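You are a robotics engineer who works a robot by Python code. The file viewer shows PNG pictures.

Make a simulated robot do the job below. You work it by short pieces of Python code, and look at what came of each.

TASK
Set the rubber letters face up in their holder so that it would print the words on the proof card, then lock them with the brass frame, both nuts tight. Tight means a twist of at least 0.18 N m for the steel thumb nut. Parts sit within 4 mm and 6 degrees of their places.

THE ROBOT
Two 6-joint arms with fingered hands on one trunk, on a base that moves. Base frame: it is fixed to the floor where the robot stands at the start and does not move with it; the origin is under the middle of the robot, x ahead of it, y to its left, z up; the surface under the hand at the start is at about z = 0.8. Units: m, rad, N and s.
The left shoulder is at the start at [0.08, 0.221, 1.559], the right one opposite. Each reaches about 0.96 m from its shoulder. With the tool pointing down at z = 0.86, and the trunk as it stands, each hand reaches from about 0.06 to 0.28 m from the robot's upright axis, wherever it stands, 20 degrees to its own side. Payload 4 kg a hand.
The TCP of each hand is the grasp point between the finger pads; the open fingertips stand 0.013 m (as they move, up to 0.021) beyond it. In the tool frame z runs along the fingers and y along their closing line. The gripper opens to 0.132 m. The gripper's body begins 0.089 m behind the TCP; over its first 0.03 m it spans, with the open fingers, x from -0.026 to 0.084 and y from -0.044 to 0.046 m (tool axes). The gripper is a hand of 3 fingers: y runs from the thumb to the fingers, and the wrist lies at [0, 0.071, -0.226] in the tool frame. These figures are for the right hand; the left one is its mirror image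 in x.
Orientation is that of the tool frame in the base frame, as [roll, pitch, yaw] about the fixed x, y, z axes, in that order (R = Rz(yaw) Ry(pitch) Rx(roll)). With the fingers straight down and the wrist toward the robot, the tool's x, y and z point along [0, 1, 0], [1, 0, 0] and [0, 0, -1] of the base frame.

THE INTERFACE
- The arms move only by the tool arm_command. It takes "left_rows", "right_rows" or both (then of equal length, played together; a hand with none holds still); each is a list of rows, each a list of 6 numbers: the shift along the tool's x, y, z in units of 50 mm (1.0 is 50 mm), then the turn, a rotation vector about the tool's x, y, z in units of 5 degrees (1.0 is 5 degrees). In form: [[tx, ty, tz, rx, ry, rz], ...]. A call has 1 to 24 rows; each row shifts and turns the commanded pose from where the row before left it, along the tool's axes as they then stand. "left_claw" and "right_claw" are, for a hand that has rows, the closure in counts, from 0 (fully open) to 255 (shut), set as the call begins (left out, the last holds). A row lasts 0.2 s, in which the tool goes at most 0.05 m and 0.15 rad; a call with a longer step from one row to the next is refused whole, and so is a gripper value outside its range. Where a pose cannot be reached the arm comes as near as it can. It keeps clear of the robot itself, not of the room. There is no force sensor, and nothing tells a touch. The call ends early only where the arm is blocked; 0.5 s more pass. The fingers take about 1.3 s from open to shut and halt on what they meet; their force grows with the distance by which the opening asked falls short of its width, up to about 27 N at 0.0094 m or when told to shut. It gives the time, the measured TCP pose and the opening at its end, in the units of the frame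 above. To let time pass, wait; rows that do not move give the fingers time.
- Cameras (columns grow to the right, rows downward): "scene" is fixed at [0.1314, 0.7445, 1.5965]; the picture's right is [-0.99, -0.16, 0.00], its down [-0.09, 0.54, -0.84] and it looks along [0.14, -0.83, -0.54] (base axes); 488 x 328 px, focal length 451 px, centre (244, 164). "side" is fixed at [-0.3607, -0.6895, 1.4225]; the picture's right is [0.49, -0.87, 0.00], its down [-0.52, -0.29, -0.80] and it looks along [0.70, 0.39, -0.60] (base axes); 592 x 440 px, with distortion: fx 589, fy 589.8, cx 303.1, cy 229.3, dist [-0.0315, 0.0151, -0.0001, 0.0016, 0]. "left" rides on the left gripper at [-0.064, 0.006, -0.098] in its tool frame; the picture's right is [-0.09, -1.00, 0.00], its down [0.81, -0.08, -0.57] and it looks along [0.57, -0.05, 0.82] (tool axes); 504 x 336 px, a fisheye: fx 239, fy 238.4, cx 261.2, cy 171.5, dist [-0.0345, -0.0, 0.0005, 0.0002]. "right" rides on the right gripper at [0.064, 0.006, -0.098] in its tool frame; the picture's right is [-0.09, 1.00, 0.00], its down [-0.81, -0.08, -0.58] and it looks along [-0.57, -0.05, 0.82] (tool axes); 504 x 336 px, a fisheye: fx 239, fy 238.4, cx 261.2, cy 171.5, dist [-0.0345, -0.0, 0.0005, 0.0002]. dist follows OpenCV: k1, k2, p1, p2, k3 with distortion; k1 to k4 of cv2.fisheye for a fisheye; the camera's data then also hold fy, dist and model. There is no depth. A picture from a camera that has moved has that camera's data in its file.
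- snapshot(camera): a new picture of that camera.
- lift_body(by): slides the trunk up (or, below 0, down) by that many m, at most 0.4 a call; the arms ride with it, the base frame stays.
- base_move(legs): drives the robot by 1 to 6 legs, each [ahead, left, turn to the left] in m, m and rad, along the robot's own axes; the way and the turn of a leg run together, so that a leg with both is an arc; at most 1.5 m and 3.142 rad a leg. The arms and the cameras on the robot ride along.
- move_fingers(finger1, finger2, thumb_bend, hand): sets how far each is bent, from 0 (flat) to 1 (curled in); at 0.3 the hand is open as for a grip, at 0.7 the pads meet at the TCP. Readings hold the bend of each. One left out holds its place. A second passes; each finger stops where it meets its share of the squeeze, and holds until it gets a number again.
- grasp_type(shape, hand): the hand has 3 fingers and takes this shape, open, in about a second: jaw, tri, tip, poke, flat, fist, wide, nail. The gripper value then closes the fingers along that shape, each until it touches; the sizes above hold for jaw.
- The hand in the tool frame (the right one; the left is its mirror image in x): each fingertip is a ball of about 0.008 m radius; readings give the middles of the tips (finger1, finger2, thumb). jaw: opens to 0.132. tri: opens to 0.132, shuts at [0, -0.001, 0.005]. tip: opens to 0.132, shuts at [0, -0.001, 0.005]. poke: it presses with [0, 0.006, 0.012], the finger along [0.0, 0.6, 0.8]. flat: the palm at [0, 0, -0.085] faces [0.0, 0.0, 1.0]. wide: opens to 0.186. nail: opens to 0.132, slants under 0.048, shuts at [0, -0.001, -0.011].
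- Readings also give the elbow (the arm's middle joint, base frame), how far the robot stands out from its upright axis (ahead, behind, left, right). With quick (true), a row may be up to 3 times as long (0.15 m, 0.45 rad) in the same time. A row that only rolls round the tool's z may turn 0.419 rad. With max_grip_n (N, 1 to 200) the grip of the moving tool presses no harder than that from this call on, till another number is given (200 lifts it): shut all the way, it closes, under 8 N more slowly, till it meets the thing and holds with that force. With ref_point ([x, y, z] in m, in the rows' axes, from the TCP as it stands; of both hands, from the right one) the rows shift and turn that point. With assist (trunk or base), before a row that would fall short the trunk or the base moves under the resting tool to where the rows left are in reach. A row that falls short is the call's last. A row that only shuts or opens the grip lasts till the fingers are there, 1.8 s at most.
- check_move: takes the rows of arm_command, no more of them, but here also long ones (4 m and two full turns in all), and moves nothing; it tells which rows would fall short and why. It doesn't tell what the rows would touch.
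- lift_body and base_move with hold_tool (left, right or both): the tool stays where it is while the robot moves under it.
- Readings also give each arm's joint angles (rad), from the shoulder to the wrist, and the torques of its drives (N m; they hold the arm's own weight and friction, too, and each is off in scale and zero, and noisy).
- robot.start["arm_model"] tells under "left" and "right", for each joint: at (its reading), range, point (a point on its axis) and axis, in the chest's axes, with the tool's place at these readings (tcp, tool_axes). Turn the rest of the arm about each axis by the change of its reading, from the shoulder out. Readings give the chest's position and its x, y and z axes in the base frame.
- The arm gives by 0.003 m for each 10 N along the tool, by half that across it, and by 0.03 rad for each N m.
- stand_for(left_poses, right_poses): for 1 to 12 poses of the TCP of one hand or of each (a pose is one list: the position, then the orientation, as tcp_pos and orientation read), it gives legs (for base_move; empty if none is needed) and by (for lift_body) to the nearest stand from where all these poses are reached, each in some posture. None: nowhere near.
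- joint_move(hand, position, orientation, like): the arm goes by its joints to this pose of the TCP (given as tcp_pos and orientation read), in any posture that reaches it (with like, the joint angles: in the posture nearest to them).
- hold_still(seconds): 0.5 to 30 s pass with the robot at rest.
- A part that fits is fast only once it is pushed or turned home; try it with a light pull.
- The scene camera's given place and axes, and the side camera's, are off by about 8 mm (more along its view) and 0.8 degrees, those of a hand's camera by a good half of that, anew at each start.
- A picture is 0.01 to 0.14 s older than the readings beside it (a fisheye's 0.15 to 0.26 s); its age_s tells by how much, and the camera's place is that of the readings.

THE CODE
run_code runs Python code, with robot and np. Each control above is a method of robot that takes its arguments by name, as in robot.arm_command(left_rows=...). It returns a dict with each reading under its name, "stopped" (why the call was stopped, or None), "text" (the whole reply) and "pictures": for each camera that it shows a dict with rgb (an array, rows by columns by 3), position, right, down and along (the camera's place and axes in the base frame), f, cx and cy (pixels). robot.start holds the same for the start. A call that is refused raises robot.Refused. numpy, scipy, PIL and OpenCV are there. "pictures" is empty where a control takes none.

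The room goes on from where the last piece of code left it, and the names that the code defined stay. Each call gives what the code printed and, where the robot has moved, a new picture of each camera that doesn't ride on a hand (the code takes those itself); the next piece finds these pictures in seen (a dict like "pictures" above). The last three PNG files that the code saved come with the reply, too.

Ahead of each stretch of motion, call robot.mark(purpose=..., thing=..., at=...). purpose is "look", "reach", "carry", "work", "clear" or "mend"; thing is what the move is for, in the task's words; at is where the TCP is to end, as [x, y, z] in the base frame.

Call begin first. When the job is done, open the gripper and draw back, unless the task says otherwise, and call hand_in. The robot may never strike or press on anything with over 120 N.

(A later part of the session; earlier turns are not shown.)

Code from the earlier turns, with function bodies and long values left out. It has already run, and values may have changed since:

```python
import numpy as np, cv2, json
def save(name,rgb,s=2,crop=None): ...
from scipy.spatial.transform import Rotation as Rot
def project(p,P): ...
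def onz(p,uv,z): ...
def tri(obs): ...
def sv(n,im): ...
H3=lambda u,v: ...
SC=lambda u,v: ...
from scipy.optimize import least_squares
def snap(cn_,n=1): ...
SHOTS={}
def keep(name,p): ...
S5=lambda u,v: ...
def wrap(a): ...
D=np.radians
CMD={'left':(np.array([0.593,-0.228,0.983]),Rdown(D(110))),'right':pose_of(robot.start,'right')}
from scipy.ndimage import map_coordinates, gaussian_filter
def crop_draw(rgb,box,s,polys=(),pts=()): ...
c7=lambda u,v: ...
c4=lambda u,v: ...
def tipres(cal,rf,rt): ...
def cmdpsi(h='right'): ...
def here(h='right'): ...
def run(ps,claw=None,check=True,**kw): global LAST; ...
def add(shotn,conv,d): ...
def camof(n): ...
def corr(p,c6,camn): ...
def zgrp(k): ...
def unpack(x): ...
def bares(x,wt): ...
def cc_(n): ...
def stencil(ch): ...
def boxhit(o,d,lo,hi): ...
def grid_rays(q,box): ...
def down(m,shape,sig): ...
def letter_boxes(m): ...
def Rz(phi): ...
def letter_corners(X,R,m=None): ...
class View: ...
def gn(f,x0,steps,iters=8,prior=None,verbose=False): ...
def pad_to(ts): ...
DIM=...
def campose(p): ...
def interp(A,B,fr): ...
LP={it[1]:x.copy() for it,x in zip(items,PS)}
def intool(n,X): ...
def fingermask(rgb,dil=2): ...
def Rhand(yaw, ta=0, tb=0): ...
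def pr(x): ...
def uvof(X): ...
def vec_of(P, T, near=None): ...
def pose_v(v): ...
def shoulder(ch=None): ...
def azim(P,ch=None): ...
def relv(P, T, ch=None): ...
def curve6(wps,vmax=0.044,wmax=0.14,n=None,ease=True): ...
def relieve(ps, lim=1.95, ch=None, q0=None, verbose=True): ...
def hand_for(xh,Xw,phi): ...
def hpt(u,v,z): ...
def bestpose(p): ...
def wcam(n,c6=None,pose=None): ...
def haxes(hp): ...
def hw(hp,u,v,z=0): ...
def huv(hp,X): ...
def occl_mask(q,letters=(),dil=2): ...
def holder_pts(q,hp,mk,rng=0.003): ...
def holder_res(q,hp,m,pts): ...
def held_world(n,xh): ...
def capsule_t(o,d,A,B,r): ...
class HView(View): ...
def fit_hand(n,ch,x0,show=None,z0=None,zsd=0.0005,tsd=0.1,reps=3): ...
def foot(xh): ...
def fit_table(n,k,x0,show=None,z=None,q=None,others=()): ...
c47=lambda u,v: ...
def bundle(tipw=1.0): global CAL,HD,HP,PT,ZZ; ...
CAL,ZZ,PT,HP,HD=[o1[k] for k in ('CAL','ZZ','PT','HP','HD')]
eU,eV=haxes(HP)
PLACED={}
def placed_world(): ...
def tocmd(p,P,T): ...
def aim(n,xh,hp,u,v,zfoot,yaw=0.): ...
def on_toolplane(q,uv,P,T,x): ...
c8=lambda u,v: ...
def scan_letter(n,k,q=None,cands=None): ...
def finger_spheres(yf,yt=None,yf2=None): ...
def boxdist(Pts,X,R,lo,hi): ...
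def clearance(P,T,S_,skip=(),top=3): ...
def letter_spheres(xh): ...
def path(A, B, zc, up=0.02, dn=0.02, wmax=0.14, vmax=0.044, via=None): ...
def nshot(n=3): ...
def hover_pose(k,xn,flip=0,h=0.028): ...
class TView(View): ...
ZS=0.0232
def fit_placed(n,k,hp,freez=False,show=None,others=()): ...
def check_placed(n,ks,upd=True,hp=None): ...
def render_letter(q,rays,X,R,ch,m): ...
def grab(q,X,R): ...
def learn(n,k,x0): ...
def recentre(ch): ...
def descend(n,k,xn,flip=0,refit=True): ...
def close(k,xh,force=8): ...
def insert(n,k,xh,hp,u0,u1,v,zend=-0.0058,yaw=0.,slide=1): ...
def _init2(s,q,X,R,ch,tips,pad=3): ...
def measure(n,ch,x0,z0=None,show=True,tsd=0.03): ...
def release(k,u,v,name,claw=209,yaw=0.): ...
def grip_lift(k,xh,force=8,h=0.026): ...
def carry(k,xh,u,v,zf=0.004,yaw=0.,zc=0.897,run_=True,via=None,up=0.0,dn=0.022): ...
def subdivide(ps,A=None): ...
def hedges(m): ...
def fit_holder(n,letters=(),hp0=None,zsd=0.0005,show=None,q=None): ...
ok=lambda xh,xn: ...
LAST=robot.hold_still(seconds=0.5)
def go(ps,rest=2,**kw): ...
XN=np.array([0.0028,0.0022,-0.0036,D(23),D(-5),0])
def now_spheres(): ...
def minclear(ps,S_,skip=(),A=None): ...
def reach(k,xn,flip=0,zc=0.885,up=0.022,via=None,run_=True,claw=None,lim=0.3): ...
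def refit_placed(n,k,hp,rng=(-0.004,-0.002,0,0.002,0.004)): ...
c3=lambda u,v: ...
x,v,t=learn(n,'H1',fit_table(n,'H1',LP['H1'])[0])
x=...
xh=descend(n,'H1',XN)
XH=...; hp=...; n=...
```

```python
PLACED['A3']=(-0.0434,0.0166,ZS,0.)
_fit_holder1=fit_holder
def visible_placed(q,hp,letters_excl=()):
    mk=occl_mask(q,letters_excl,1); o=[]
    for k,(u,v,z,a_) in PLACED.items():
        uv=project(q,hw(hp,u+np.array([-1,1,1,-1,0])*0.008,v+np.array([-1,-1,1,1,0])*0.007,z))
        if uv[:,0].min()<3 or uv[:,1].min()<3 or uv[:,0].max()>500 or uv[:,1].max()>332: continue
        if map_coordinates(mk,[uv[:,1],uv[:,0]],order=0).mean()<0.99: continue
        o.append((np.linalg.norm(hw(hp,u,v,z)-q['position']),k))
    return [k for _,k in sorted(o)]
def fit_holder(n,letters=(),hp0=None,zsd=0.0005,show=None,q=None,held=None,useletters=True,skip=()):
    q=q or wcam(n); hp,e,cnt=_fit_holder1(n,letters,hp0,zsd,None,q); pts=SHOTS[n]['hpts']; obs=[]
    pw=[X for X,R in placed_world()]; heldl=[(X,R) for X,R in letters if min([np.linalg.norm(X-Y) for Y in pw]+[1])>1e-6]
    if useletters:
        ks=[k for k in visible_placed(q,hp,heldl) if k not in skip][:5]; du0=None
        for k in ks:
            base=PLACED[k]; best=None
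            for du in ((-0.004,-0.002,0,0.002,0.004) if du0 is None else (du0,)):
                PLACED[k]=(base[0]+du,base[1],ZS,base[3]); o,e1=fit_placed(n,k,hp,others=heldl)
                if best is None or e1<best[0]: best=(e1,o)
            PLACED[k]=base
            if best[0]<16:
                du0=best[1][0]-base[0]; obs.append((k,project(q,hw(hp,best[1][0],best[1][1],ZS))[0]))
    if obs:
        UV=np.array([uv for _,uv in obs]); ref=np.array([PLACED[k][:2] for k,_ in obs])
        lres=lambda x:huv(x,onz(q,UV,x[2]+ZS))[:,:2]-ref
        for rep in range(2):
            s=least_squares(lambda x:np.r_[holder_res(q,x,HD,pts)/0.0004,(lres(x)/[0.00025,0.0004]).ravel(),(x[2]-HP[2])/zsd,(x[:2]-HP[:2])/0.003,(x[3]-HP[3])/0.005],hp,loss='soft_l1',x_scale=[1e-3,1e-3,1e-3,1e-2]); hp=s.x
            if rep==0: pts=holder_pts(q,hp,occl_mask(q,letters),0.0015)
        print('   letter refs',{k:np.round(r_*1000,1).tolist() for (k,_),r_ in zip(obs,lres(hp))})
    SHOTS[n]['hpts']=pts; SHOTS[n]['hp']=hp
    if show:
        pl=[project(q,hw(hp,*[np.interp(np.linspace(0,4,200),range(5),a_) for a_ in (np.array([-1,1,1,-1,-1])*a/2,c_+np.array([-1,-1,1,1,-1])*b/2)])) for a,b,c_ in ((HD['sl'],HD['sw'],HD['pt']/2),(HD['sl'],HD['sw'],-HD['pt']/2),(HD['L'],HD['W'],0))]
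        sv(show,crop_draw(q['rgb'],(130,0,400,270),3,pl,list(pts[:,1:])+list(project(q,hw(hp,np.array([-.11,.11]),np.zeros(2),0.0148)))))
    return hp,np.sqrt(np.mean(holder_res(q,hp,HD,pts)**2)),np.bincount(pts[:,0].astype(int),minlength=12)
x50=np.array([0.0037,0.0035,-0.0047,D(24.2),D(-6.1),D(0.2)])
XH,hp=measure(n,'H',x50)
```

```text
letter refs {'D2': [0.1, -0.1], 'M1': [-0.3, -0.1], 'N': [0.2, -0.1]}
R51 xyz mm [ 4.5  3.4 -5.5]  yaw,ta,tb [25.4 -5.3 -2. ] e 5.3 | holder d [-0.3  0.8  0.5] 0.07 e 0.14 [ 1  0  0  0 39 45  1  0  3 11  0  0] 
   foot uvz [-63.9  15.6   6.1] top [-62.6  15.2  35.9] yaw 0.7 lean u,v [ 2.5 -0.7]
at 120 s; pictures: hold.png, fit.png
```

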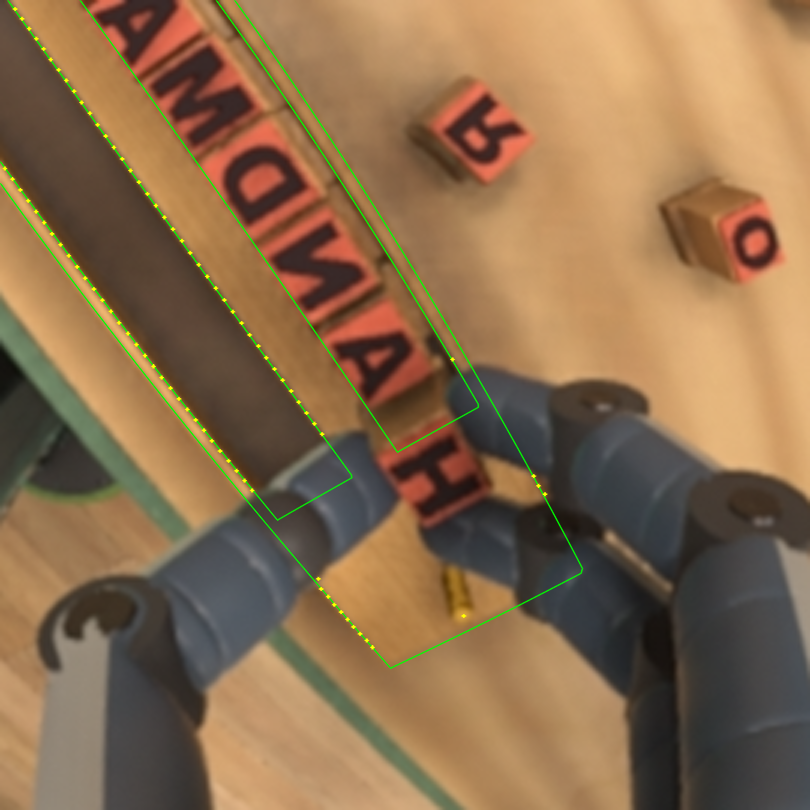

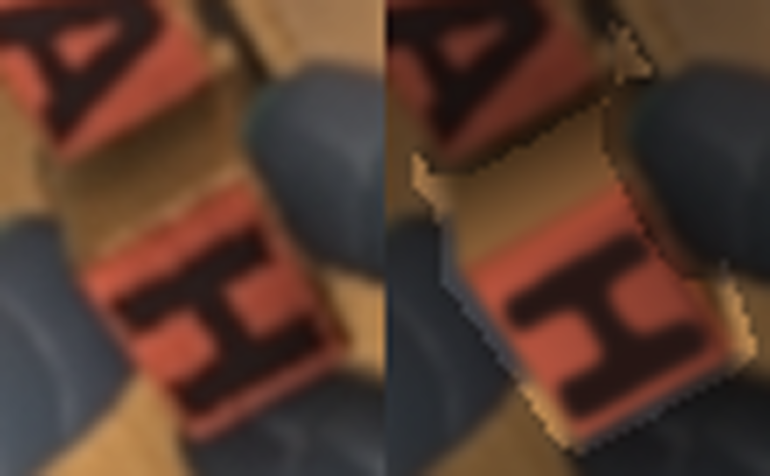

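```python
xa=XH.copy(); xa[4]=D(-5.7); xa[5]=D(-0.9)
n,XH,hp=insert(n,'H1',xa,hp,-0.0617,-0.0619,0.0163,slide=0)
keep('side11',snap('side',4)); save('side.png',SHOTS['side11']['rgb'],8,(225,195,345,295))
```

```text
t 121.1 stopped None cmd [ 0.2405 -0.345   0.8549] -43.4 err mm [0.3 0.8 2.2] deg [ 0.06  0.1  -0.19] w 0.0048 q [0.115, -0.319, 0.0, 1.613, 0.4, -1.766, 0.6] trunk 0.001
   letter refs {'D2': [0.4, -0.2], 'N': [0.6, -0.2], 'M1': [-0.2, -0.2]}
R52 xyz mm [ 5.   3.3 -6.6]  yaw,ta,tb [25.6 -4.2 -0.8] e 5.5 | holder d [-1.4  0.3 -0.2] 0.04 e 0.12 [ 0  0  0  0 37 43  2  0  2 12  0  0] 
   foot uvz [-61.8  16.7  -5.1] top [-62.   15.9  24.7] yaw 0.5 lean u,v [-0.3 -1.5]
at 121 s; pictures: scene, side, hold.png, fit.png, side.png
```

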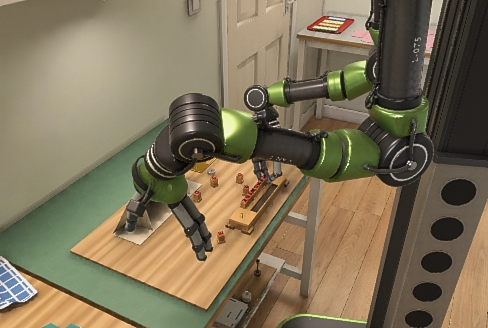

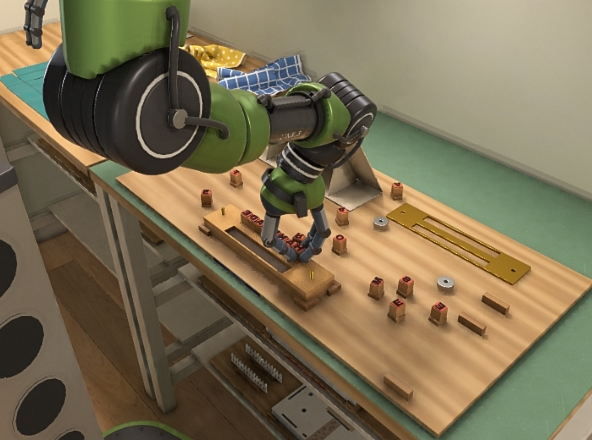

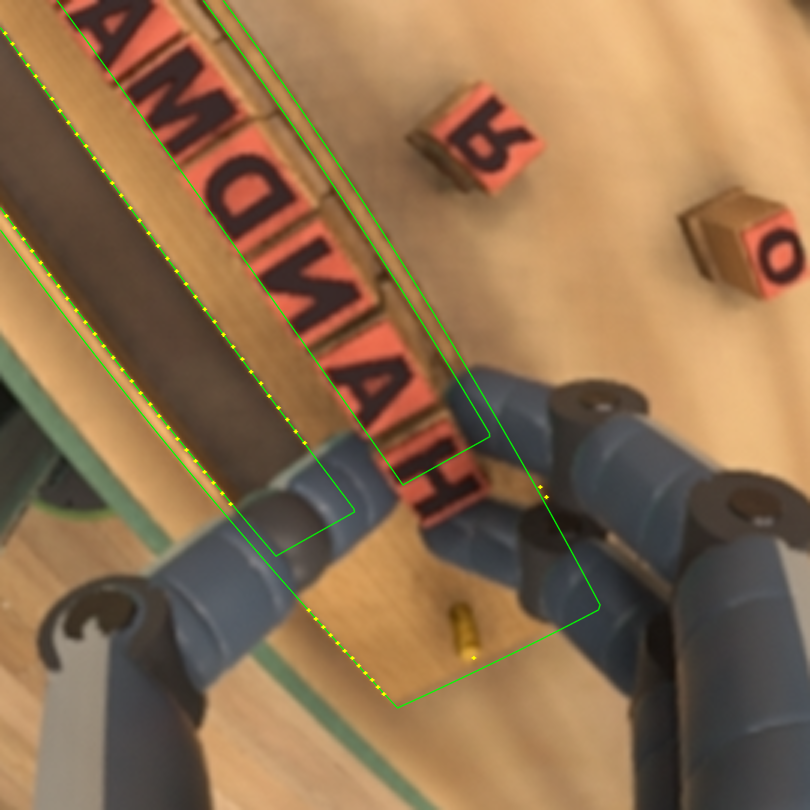

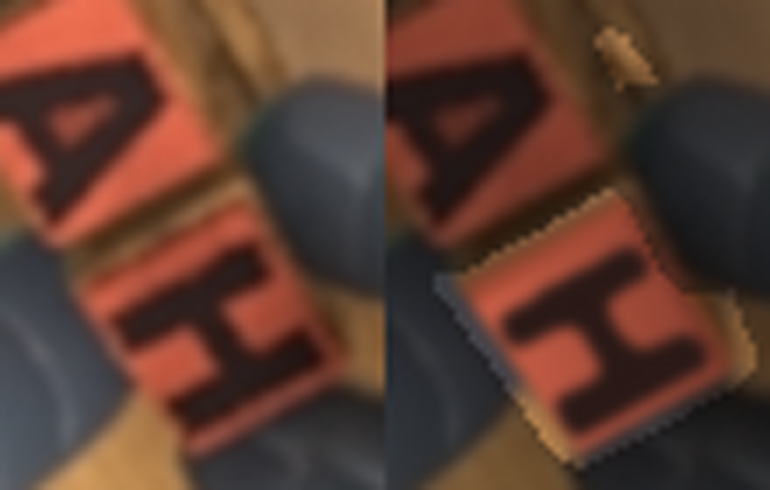

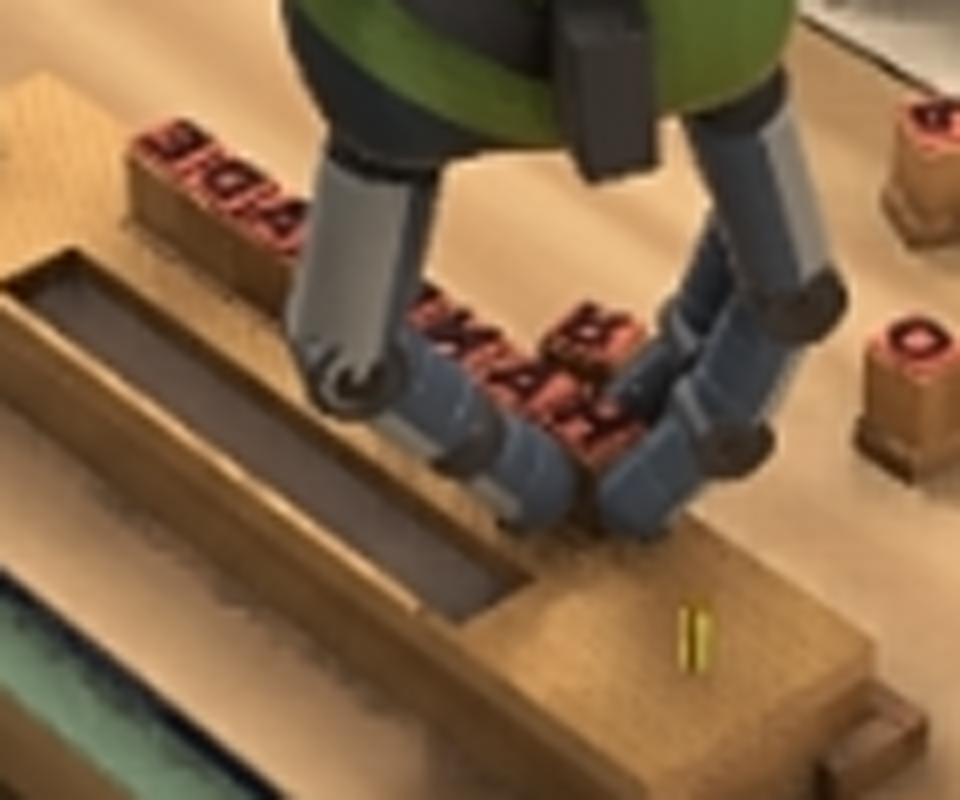

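```python
release('H1',-0.062,0.016,'H')
cTR,e1=tri([(cc_('side1'),S5(848,65)),(cc_('L1'),H3(910,824)),(cc_('scene0'),SC(680,178))]); cBR,e2=tri([(cc_('side1'),S5(960,316)),(cc_('L1'),H3(990,517))])
cTL,e3=tri([(cc_('L1'),H3(158,351)),(cc_('left0'),H3(840,482)),(cc_('scene0'),SC(343,458))]); cBL,e4=tri([(cc_('L1'),H3(455,78)),(cc_('left0'),H3(662,262)),(cc_('scene0'),SC(268,622))])
print(cTR,e1,cBR,e2,cTL,e3,cBL,e4,sep='\n')
cc=cTR.copy(); cex=(cTL-cTR+cBL-cBR); cex[2]=0; cex/=np.linalg.norm(cex); cey=(cBR-cTR+cBL-cTL); cey-=cex*(cey@cex); print(np.linalg.norm(cey)/2); cey/=np.linalg.norm(cey); print(cex,cey)
BODY=np.array([[0,0,-0.112,0.040],[0,0.02,-0.112,0.034],[0,-0.02,-0.112,0.032],[0,0.02,-0.145,0.045],[0,0.045,-0.19,0.045],[0.064,0.006,-0.104,0.024],[0.04,0.01,-0.12,0.02],[-0.045,0.02,-0.14,0.03]])
_fs=finger_spheres
def finger_spheres(*a,**k): return np.r_[_fs(*a,**k),BODY]
for zap,r_ in ((-0.0036,0.0035),(-0.0023,0.0027),(-0.0023,0.0020)):
    xh=np.array([0.0048,0.0036,zap-0.002,D(24.5),D(-7.3),D(-1)]); P,T=hand_for(xh,hw(HP,0.010,-0.0163,ZS+r_),HP[3])
    S_=_fs(0.0135,0.012,0.0065); S_[:27,2]+=0.0015
    print(zap,r_,clearance(P,T,S_),clearance(P,T,_fs(0.016)))
XM=np.array([0.0028,0.0022,-0.0023,D(23),D(-5),0])
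for via in (None,[(0.6,(0.42,-0.44))],[(0.55,(0.41,-0.45)),(0.8,(0.49,-0.435))]): ps=reach('A2',XM,via=via,run_=False)
```

```text
t 122.3 stopped None cmd [ 0.2405 -0.345   0.8549] -43.4 err mm [-0.1  0.5  2. ] deg [ 0.01  0.22 -0.01] w 0.0237 q [0.115, -0.321, 0.0, 1.611, 0.4, -1.765, 0.6] trunk 0.001
   letter refs {'D2': [-0.1, 0.0], 'N': [-0.0, -0.0], 'A3': [0.1, 0.0], 'H1': [0.9, -0.1]}
  placed N u -24.8 v 16.5 yaw -0.8 e 9.7
  placed A3 u -43.3 v 16.6 yaw -0.8 e 10.1
  placed H1 u -61.1 v 15.9 yaw 0.0 e 8.9
[ 0.44595875 -0.3462172   0.94655278]
[array([ 0.2, -0.2]), array([-0.2, -0. ]), array([0.1, 0.1])]
[ 0.51278362 -0.36996519  0.8153697 ]
[array([ 0.5, -0.1]), array([-0.6, -0. ])]
[ 0.53784434 -0.06083253  0.94812821]
[array([-0.8, -1.5]), array([-0.1, -0.5]), array([ 0.6, -0.2])]
[ 0.60816251 -0.08381249  0.81583503]
[array([ 1.1, -1.1]), array([0.8, 1. ]), array([ 0.2, -0.2])]
0.15034006972180994
[0.31136327 0.95029096 0.        ] [ 0.45787375 -0.15002254 -0.87626758]
-0.0036 0.0035 [('@M1', 0.1), ('@D2', 3.3), ('@A1', 4.6)] [('@M1', -0.5), ('@D2', 2.8), ('@A1', 4.4)]
-0.0023 0.0027 [('@M1', 0.5), ('@D2', 3.7), ('@A1', 4.8)] [('@M1', -0.1), ('@D2', 3.1), ('@A1', 4.6)]
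-0.0023 0.002 [('@M1', 0.0), ('@D2', 3.3), ('@A1', 4.7)] [('@M1', -0.5), ('@D2', 2.8), ('@A1', 4.5)]
19 rows; lean max 0.0 end 0.0 elbow min 1.06 j6 -1.82..-0.70 |j7| 2.66 err 0.0000
  reach clear [('card', -11.8), ('holder', 4.1), ('@H1', 4.9), ('@A3', 7.1)]
19 rows; lean max 0.0 end 0.0 elbow min 1.06 j6 -1.82..-0.70 |j7| 2.66 err 0.0000
  reach clear [('holder', 4.1), ('@H1', 4.9), ('@A3', 7.2), ('card', 11.0)]
19 rows; lean max 0.0 end 0.0 elbow min 1.06 j6 -1.82..-0.70 |j7| 2.66 err 0.0000
  reach clear [('holder', 4.1), ('@H1', 4.9), ('@A3', 7.2), ('card', 11.0)]
at 122 s; pictures: scene, side, placed.png
```

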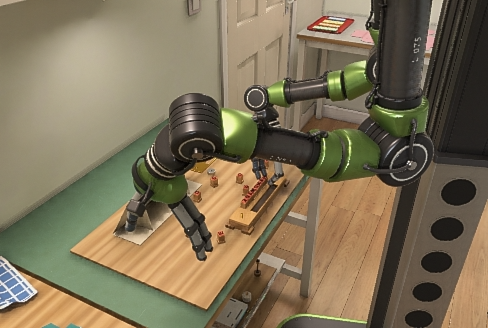

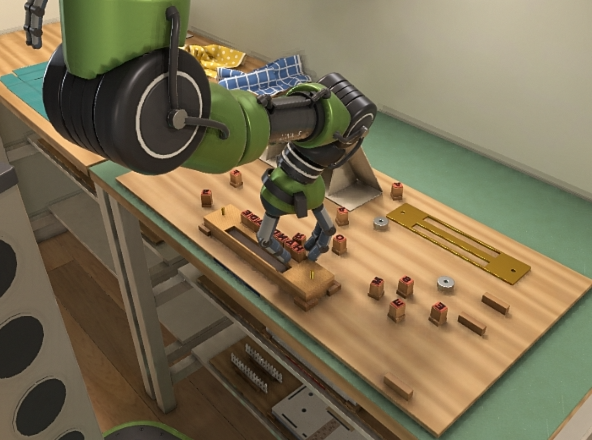

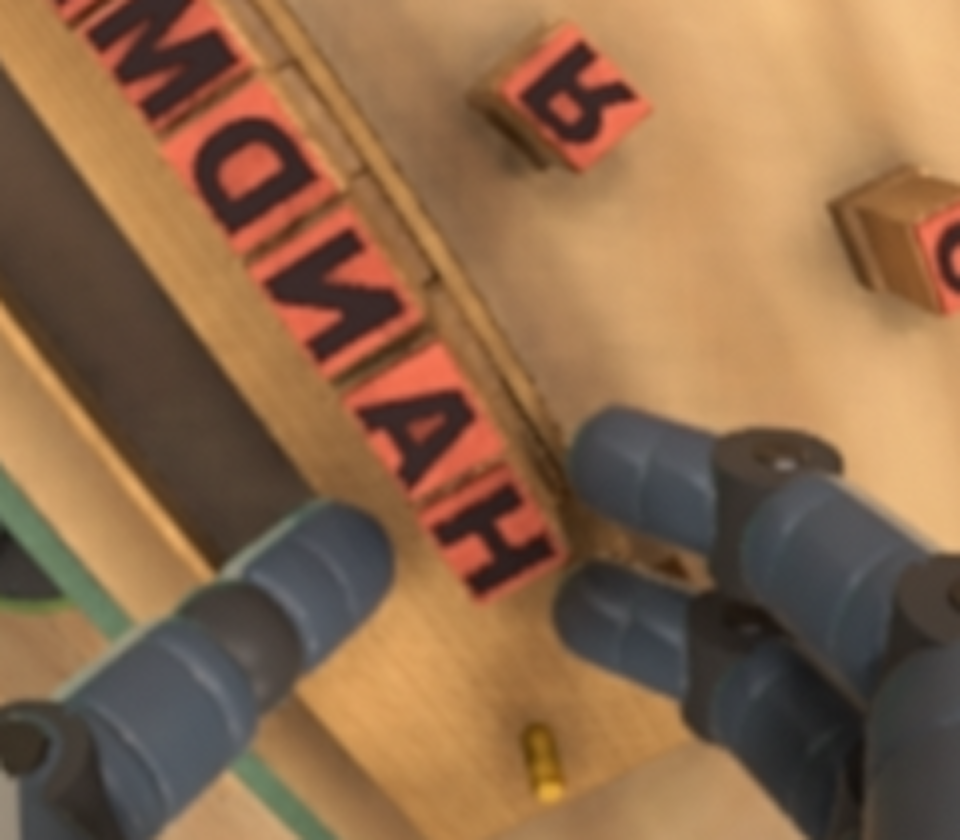

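```python
def descend(n,k,xn,flip=0,refit=True,lim=1.5):
    x=LP[k]
    if refit: x,e=fit_table(n,k,LP[k]); print(k,np.round(x[:2],4),round(np.degrees(x[2]),1),'e %.1f'%e,'moved',np.round((x-LP[k])[:2]*1000,1)); LP[k]=x; assert e<11
    P,T=hand_for(xn,np.r_[x[:2],ZZ['g']],x[2]+flip); G=tocmd(SHOTS[n],P,T)
    cl=clearance(P,T,now_spheres(),skip=(k,)); print('clear',cl); assert cl[0][1]>lim
    go(interp(CMD['right'],G,[(0.9,0.35),(1,0.8),(1,1)]),rest=1)
    n=nshot(); xh,e=fit_hand(n,k[0],xn,zsd=0.0002,tsd=0.003,reps=2); P,T=bestpose(SHOTS[n])
    x2,e2=fit_table(n,k,x); d=T.T@(np.r_[x2[:2],ZZ['g']]-P); print('  before closing',pr(xh),'e %.1f'%e,'| by table height',np.round(d*1000,1))
    return xh
BIAS=np.array([0.0005,0.0004,0.0020])
n=reach('A2',XM,via=[(0.55,(0.41,-0.45)),(0.8,(0.49,-0.435))])
x,t=scan_letter(n,'A2'); LP['A2']=x
xh=descend(n,'A2',XM,lim=4)
if ok(xh,XM): XH=grip_lift('A2',xh)
```

```text
19 rows; lean max 0.0 end 0.0 elbow min 1.06 j6 -1.82..-0.69 |j7| 2.66 err 0.0000
  reach clear [('holder', 4.8), ('@H1', 4.9), ('@A3', 7.8), ('card', 11.7)]
t 126.8 stopped None cmd [ 0.5183 -0.3924  0.8637] -166.2 err mm [-0.6  0.7  2.4] deg [ 0.01 -0.04 -0.  ] w 0.0233 q [0.08, 0.202, 0.0, 1.094, 0.246, -0.709, 2.667] trunk 0.001
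R54 A2 [(np.float64(7.3), -141), (np.float64(16.5), 117), (np.float64(17.5), -49), (np.float64(19.4), 42)] [ 0.517  -0.3956]
A2 [ 0.517  -0.3956] -140.7 e 7.3 moved [0. 0.]
clear [('card', 10.3), ('n1', 50.6), ('P', 81.2)]
t 127.9 stopped None cmd [ 0.5191 -0.3928  0.8353] -163.8 err mm [ 0.9 -1.   2.5] deg [-0.14 -0.18 -0.25] w 0.0233 q [0.086, 0.253, 0.0, 0.934, 0.321, -0.616, 2.552] trunk 0.001
  before closing xyz mm [ 3.7  2.5 -2.8]  yaw,ta,tb [21.8 -4.8 -0.5] e 5.3 | by table height [-0.2  3.7 -2. ]
t 129.4 stopped None cmd [ 0.5191 -0.3928  0.8353] -163.8 err mm [ 0.8 -0.9  2.5] deg [-0.14 -0.18 -0.25] w 0.0048 q [0.086, 0.253, 0.0, 0.934, 0.321, -0.616, 2.552] trunk 0.001
t 130.6 stopped None cmd [ 0.5191 -0.3928  0.8613] -163.8 err mm [ 0.5 -0.1  1.1] deg [-0.14 -0.18 -0.19] w 0.0057 q [0.086, 0.215, 0.0, 1.068, 0.284, -0.707, 2.597] trunk 0.001
  tips [[0.0117, 0.0144, 0.0065], [-0.0115, 0.0065, 0.0042], [0.0002, -0.012, 0.004]]
  held xyz mm [ 5.3  3.4 -4.3]  yaw,ta,tb [23.  -8.1 -2.6] e 5.2 foot [ 2.4  0.1 25.2]
at 131 s; pictures: scene, side, fit.png, right.png
```

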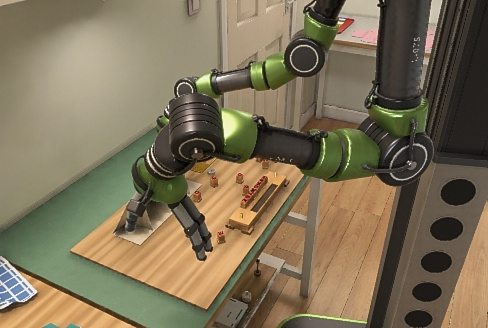

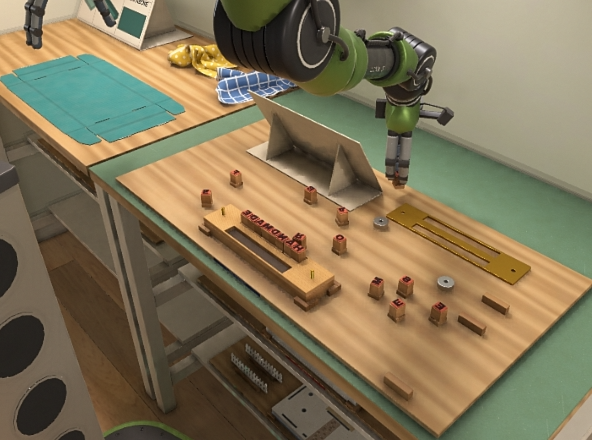

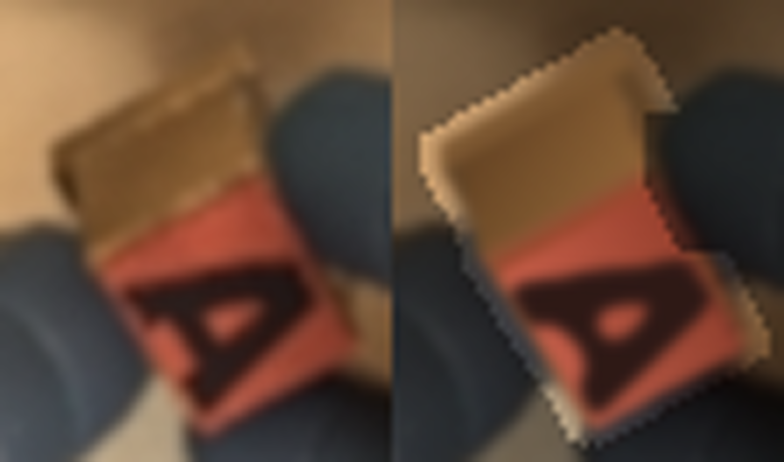

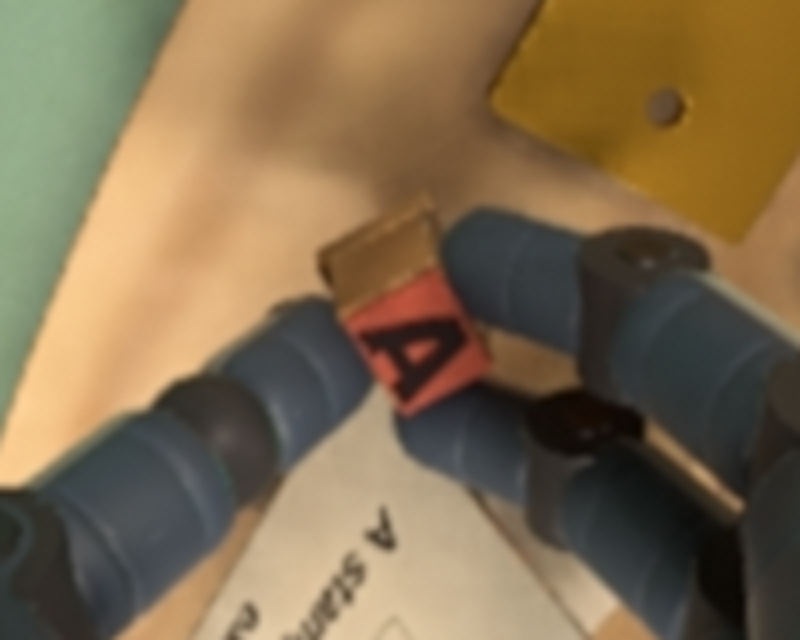

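```python
n,XH,hp=carry('A2',XH,0.0600,-0.0168,via=[(0.17,(0.495,-0.432)),(0.42,(0.405,-0.435))],zc=0.899)
```

```text
18 rows; lean max 0.0 end 0.0 elbow min 1.27 j6 -1.60..-0.86 |j7| 2.51 err 0.0000
  carry clear [('holder', 3.5), ('@E1', 5.6), ('@D1', 6.9), ('card', 9.4)]
t 134.9 stopped None cmd [ 0.2472 -0.2173  0.8662] -41.6 err mm [1.8 1.8 2. ] deg [ 0.08  0.09 -0.2 ] w 0.0059 q [-0.403, -0.288, 0.0, 1.627, 0.564, -1.543, 1.016] trunk 0.001
   letter refs {'E1': [0.5, -0.7]}
R57 xyz mm [ 5.5  3.  -4.5]  yaw,ta,tb [22.9 -7.3 -2.8] e 4.7 | holder d [-0.3 -0.1 -1. ] 0.06 e 0.15 [ 0  0  0  0  6 29  8  8 15 25 17  0] 
   foot uvz [ 62.1 -16.    5.3] top [ 62.1 -16.3  35.1] yaw -0.5 lean u,v [ 0.1 -0.6]
at 135 s; pictures: scene, side, hold.png, fit.png
```

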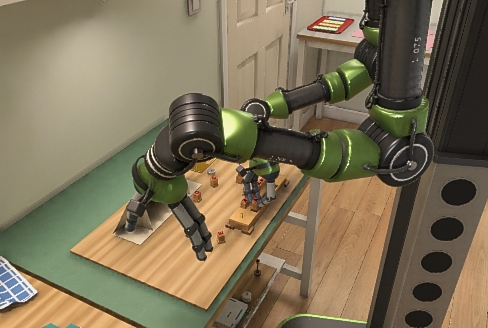

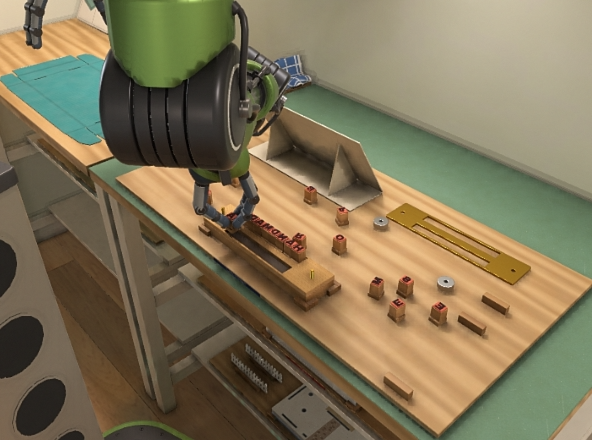

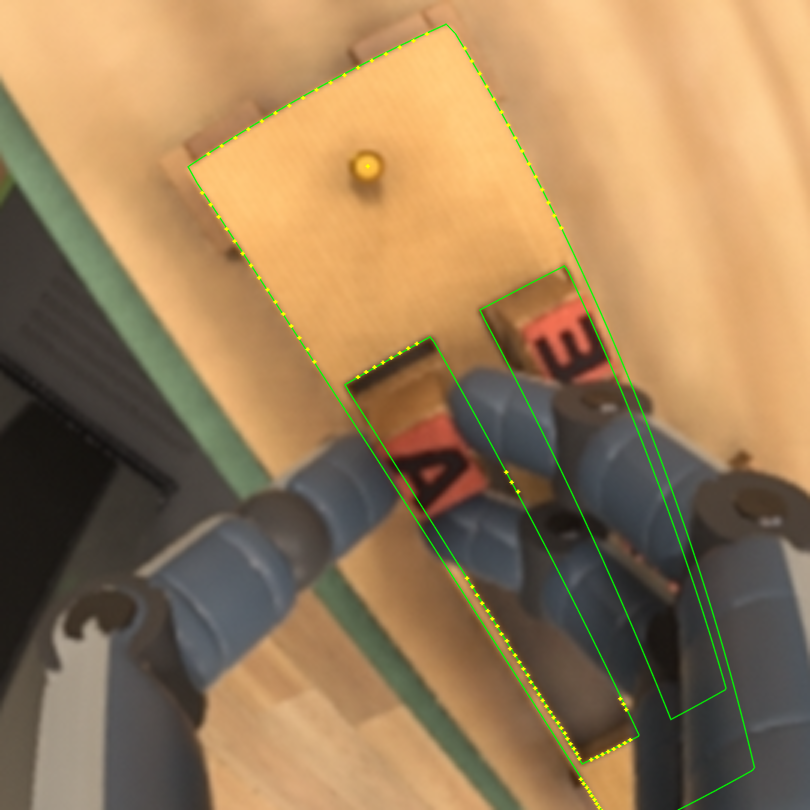

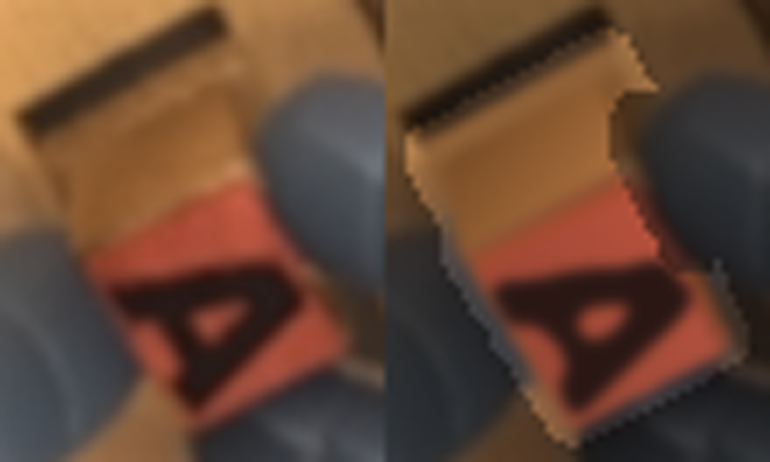

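```python
n,XH,hp=insert(n,'A2',XH,hp,0.0615,0.0626,-0.0161,zend=-0.0046,slide=0)
X,R=held_world(n,XH); P,T=bestpose(SHOTS[n]); print(clearance(P-(hp[:3]-HP[:3]),T,now_spheres()))
```

```text
t 136.2 stopped None cmd [ 0.2475 -0.217   0.8563] -41.1 err mm [1.5 0.8 2.8] deg [ 0.12  0.12 -0.11] w 0.006 q [-0.394, -0.272, 0.0, 1.58, 0.569, -1.532, 0.986] trunk 0.001
R58 xyz mm [ 6.2  2.9 -5.5]  yaw,ta,tb [22.8 -7.2 -1.1] e 5.1 | holder d [-0.3 -0.2 -0.6] 0.03 e 0.12 [ 0  0  0  0  7 32  0  7 15 24 17  0] 
   foot uvz [ 63.3 -16.   -3.6] top [ 62.4 -16.1  26.2] yaw 0.1 lean u,v [-1.8 -0.2]
[('@E1', 0.8), ('@D1', 2.9), ('holder', 5.3)]
at 136 s; pictures: scene, side, hold.png, fit.png
```

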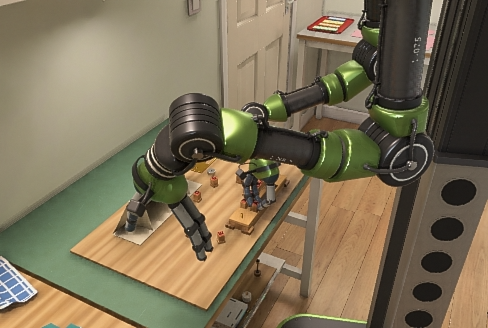

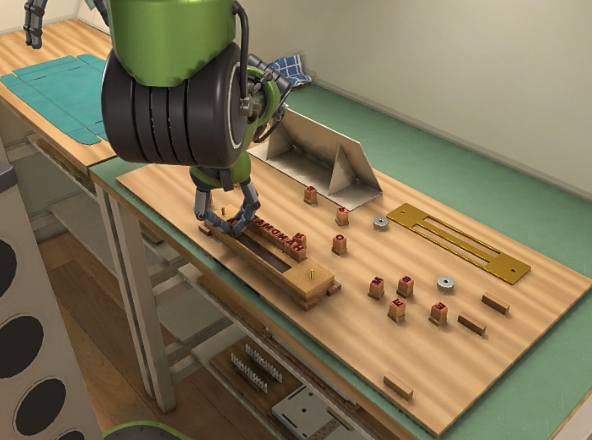

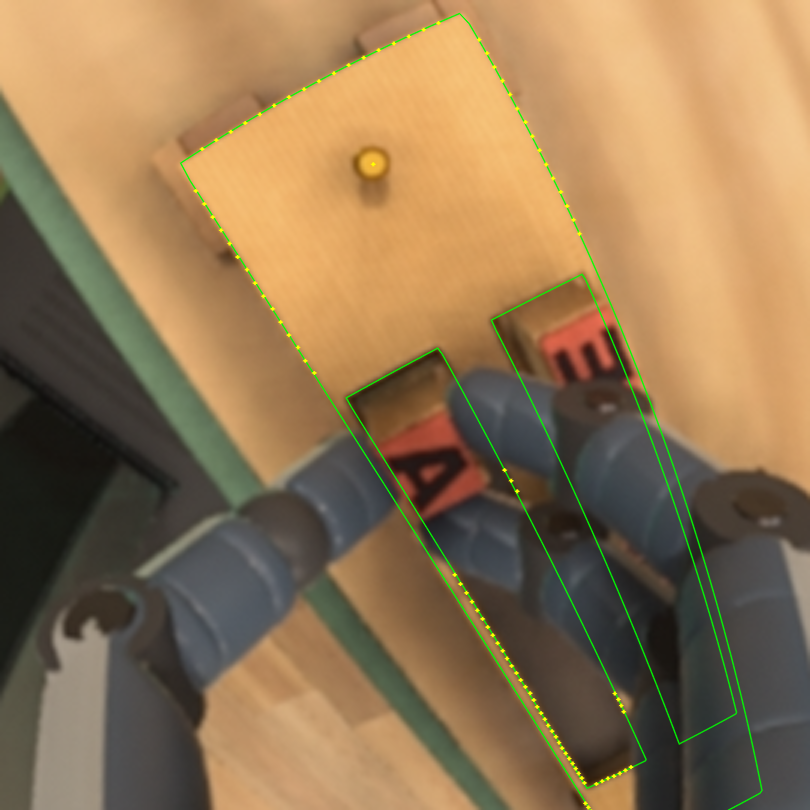

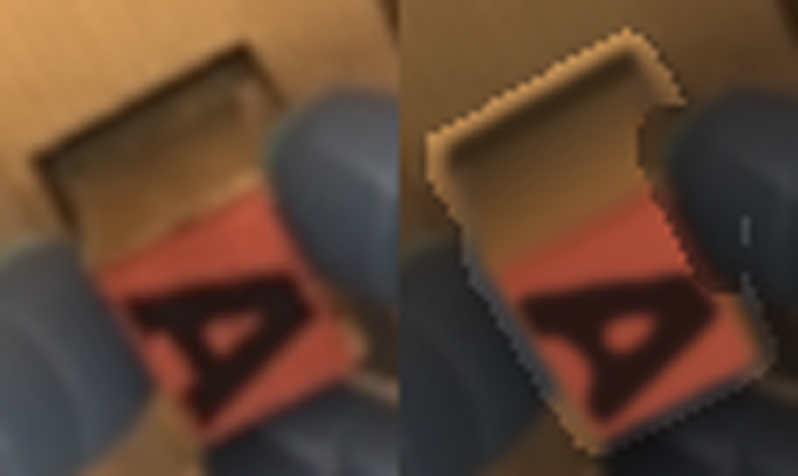

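```python
def release2(k,u,v,claw=225,chk=None):
    P,T=CMD['right']; robot.mark(purpose='clear',thing='rubber letter '+k[0],at=(P+[0,0,0.024]).tolist())
    go([(P-eV*a_*0.001+[0,0,b_*0.001],T) for a_,b_ in ((0.3,0),(0.6,0),(0.8,0),(0.8,0),(0.8,3),(0.6,11),(0.3,20),(0,24))],rest=1,claw=claw)
    print('  tips',LAST['right_fingertips']); PLACED[k]=(u,v,ZS,0.)
    n=nshot(); hp,eh,cnt=fit_holder(n,placed_world(),zsd=0.0003,skip=[j for j in PLACED if PLACED[j][1]<0 and abs(PLACED[j][0]-u)<0.02])
    for j in visible_placed(wcam(n),hp)[:8]:
        if abs(PLACED[j][0]-u)<0.04:
            o=refit_placed(n,j,hp,(-0.002,0,0.002) if PLACED[j][1]<0 else (0,))
            if abs(o[0]-PLACED[j][0])<0.0035: PLACED[j]=o
    save('placed.png',SHOTS[n]['rgb'],4,(150,0,390,210)); return n
n=release2('A2',0.0628,-0.016)
keep('side12',snap('side',4)); save('side.png',SHOTS['side12']['rgb'],8,(185,160,325,280))
```

```text
t 139.0 stopped None cmd [ 0.2475 -0.217   0.8803] -41.1 err mm [2.3 1.1 1.4] deg [0.12 0.12 0.01] w 0.0151 q [-0.393, -0.293, 0.0, 1.672, 0.567, -1.593, 1.021] trunk 0.001
  tips [[0.0124, 0.0161, 0.0051], [-0.0119, 0.0151, 0.0053], [-0.0007, -0.0167, 0.0038]]
at 139 s; pictures: scene, side, placed.png, side.png
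```

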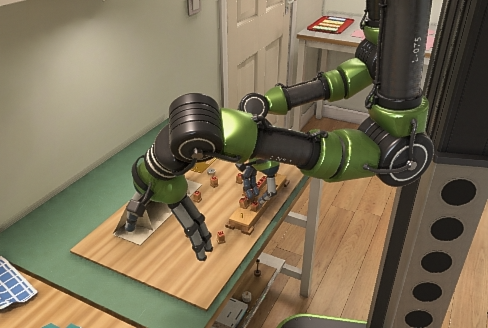

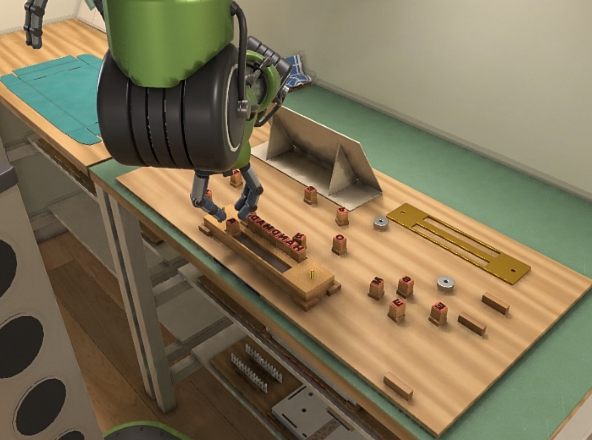

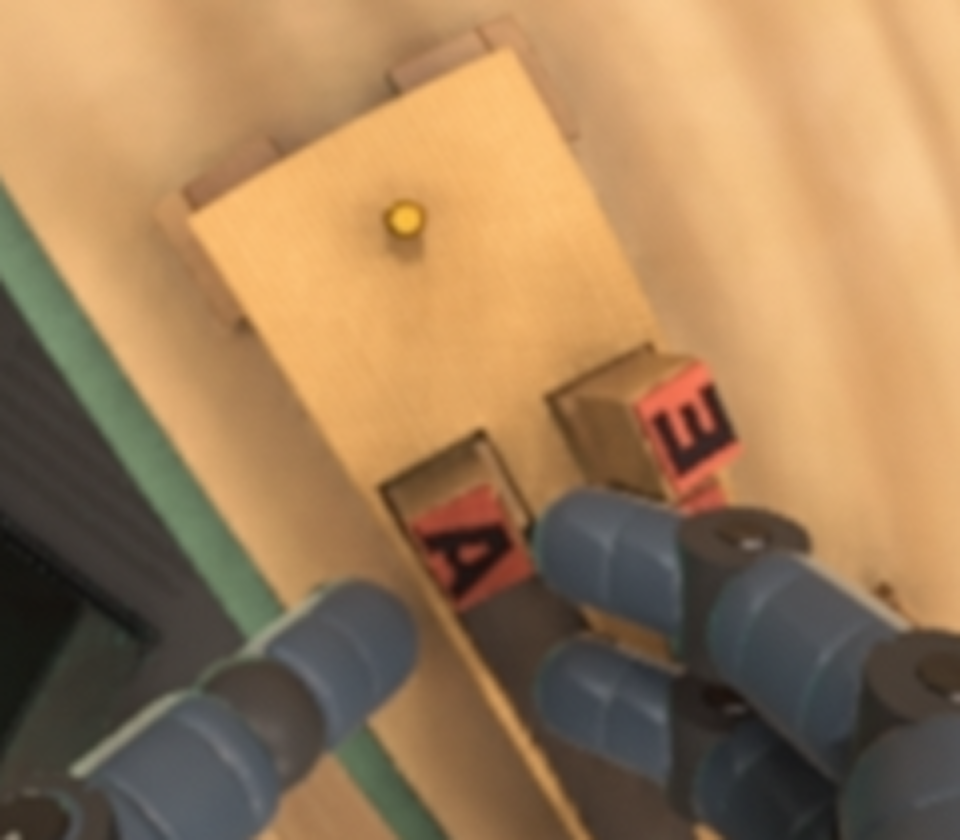

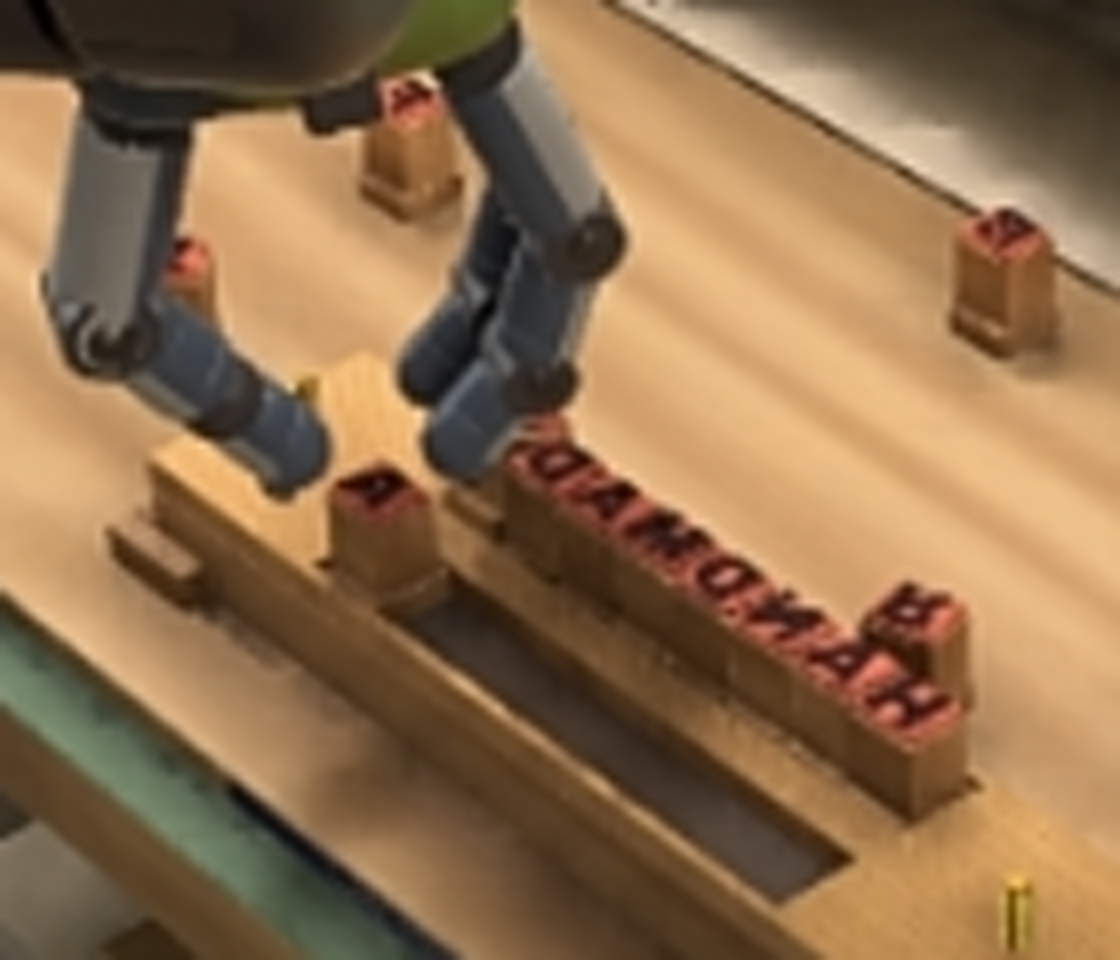

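```python
LAST=robot.hold_still(seconds=0.5)
n=nshot(); hp,eh,cnt=fit_holder(n,placed_world(),zsd=0.0003,useletters=False); print(np.round(huv(HP,hp[:3])*1000,1),cnt)
q=wcam(n); mk=occl_mask(q,(),1); a_,b_=haxes(hp)
def lean_pose(x): 
    R=Rz(hp[3]+x[3])@Rot.from_rotvec([x[4],x[5],0]).as_matrix(); return hw(hp,x[0],x[1],x[2]),R
x=np.array([0.0638,0.0245,0.0245,0,D(-16),0])
for rep in range(3):
    v=View(q,*lean_pose(x),'E',mask=mk,pad=2); x,e=gn(lambda x:v.res(*lean_pose(x),DIM),x,np.array([2e-4,2e-4,3e-4,.02,.015,.015])*(2.5 if rep==0 else 1),iters=10)
X,R=lean_pose(x); print(np.round(x[:3]*1000,1),np.round(np.degrees(x[3:]),1),e)
print('foot corners',np.round(huv(hp,letter_corners(X,R)[:8])*1000,1))
sv('fit.png',v.res(X,R,DIM,True)); save('right.png',q['rgb'],10,(230,60,350,170))
keep('side13',snap('side',6)); save('side.png',SHOTS['side13']['rgb'],14,(215,195,285,255))
```

```text
[-0.1 -0.2 -1.2] [ 0  0  0  0 17 38  0  8 15 26 17  0]
[64.4 22.3 24.7] [  0.8 -15.4  -2. ] 8.100781431635774
foot corners [[71.5  5.6 -1.9]
 [71.8  7.3  4.5]
 [71.7 22.9 -6.7]
 [72.  24.7 -0.3]
 [54.8  5.9 -1.3]
 [55.   7.7  5. ]
 [54.9 23.3 -6.1]
 [55.2 25.   0.2]]
at 140 s; pictures: scene, side, fit.png, right.png, side.png
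```

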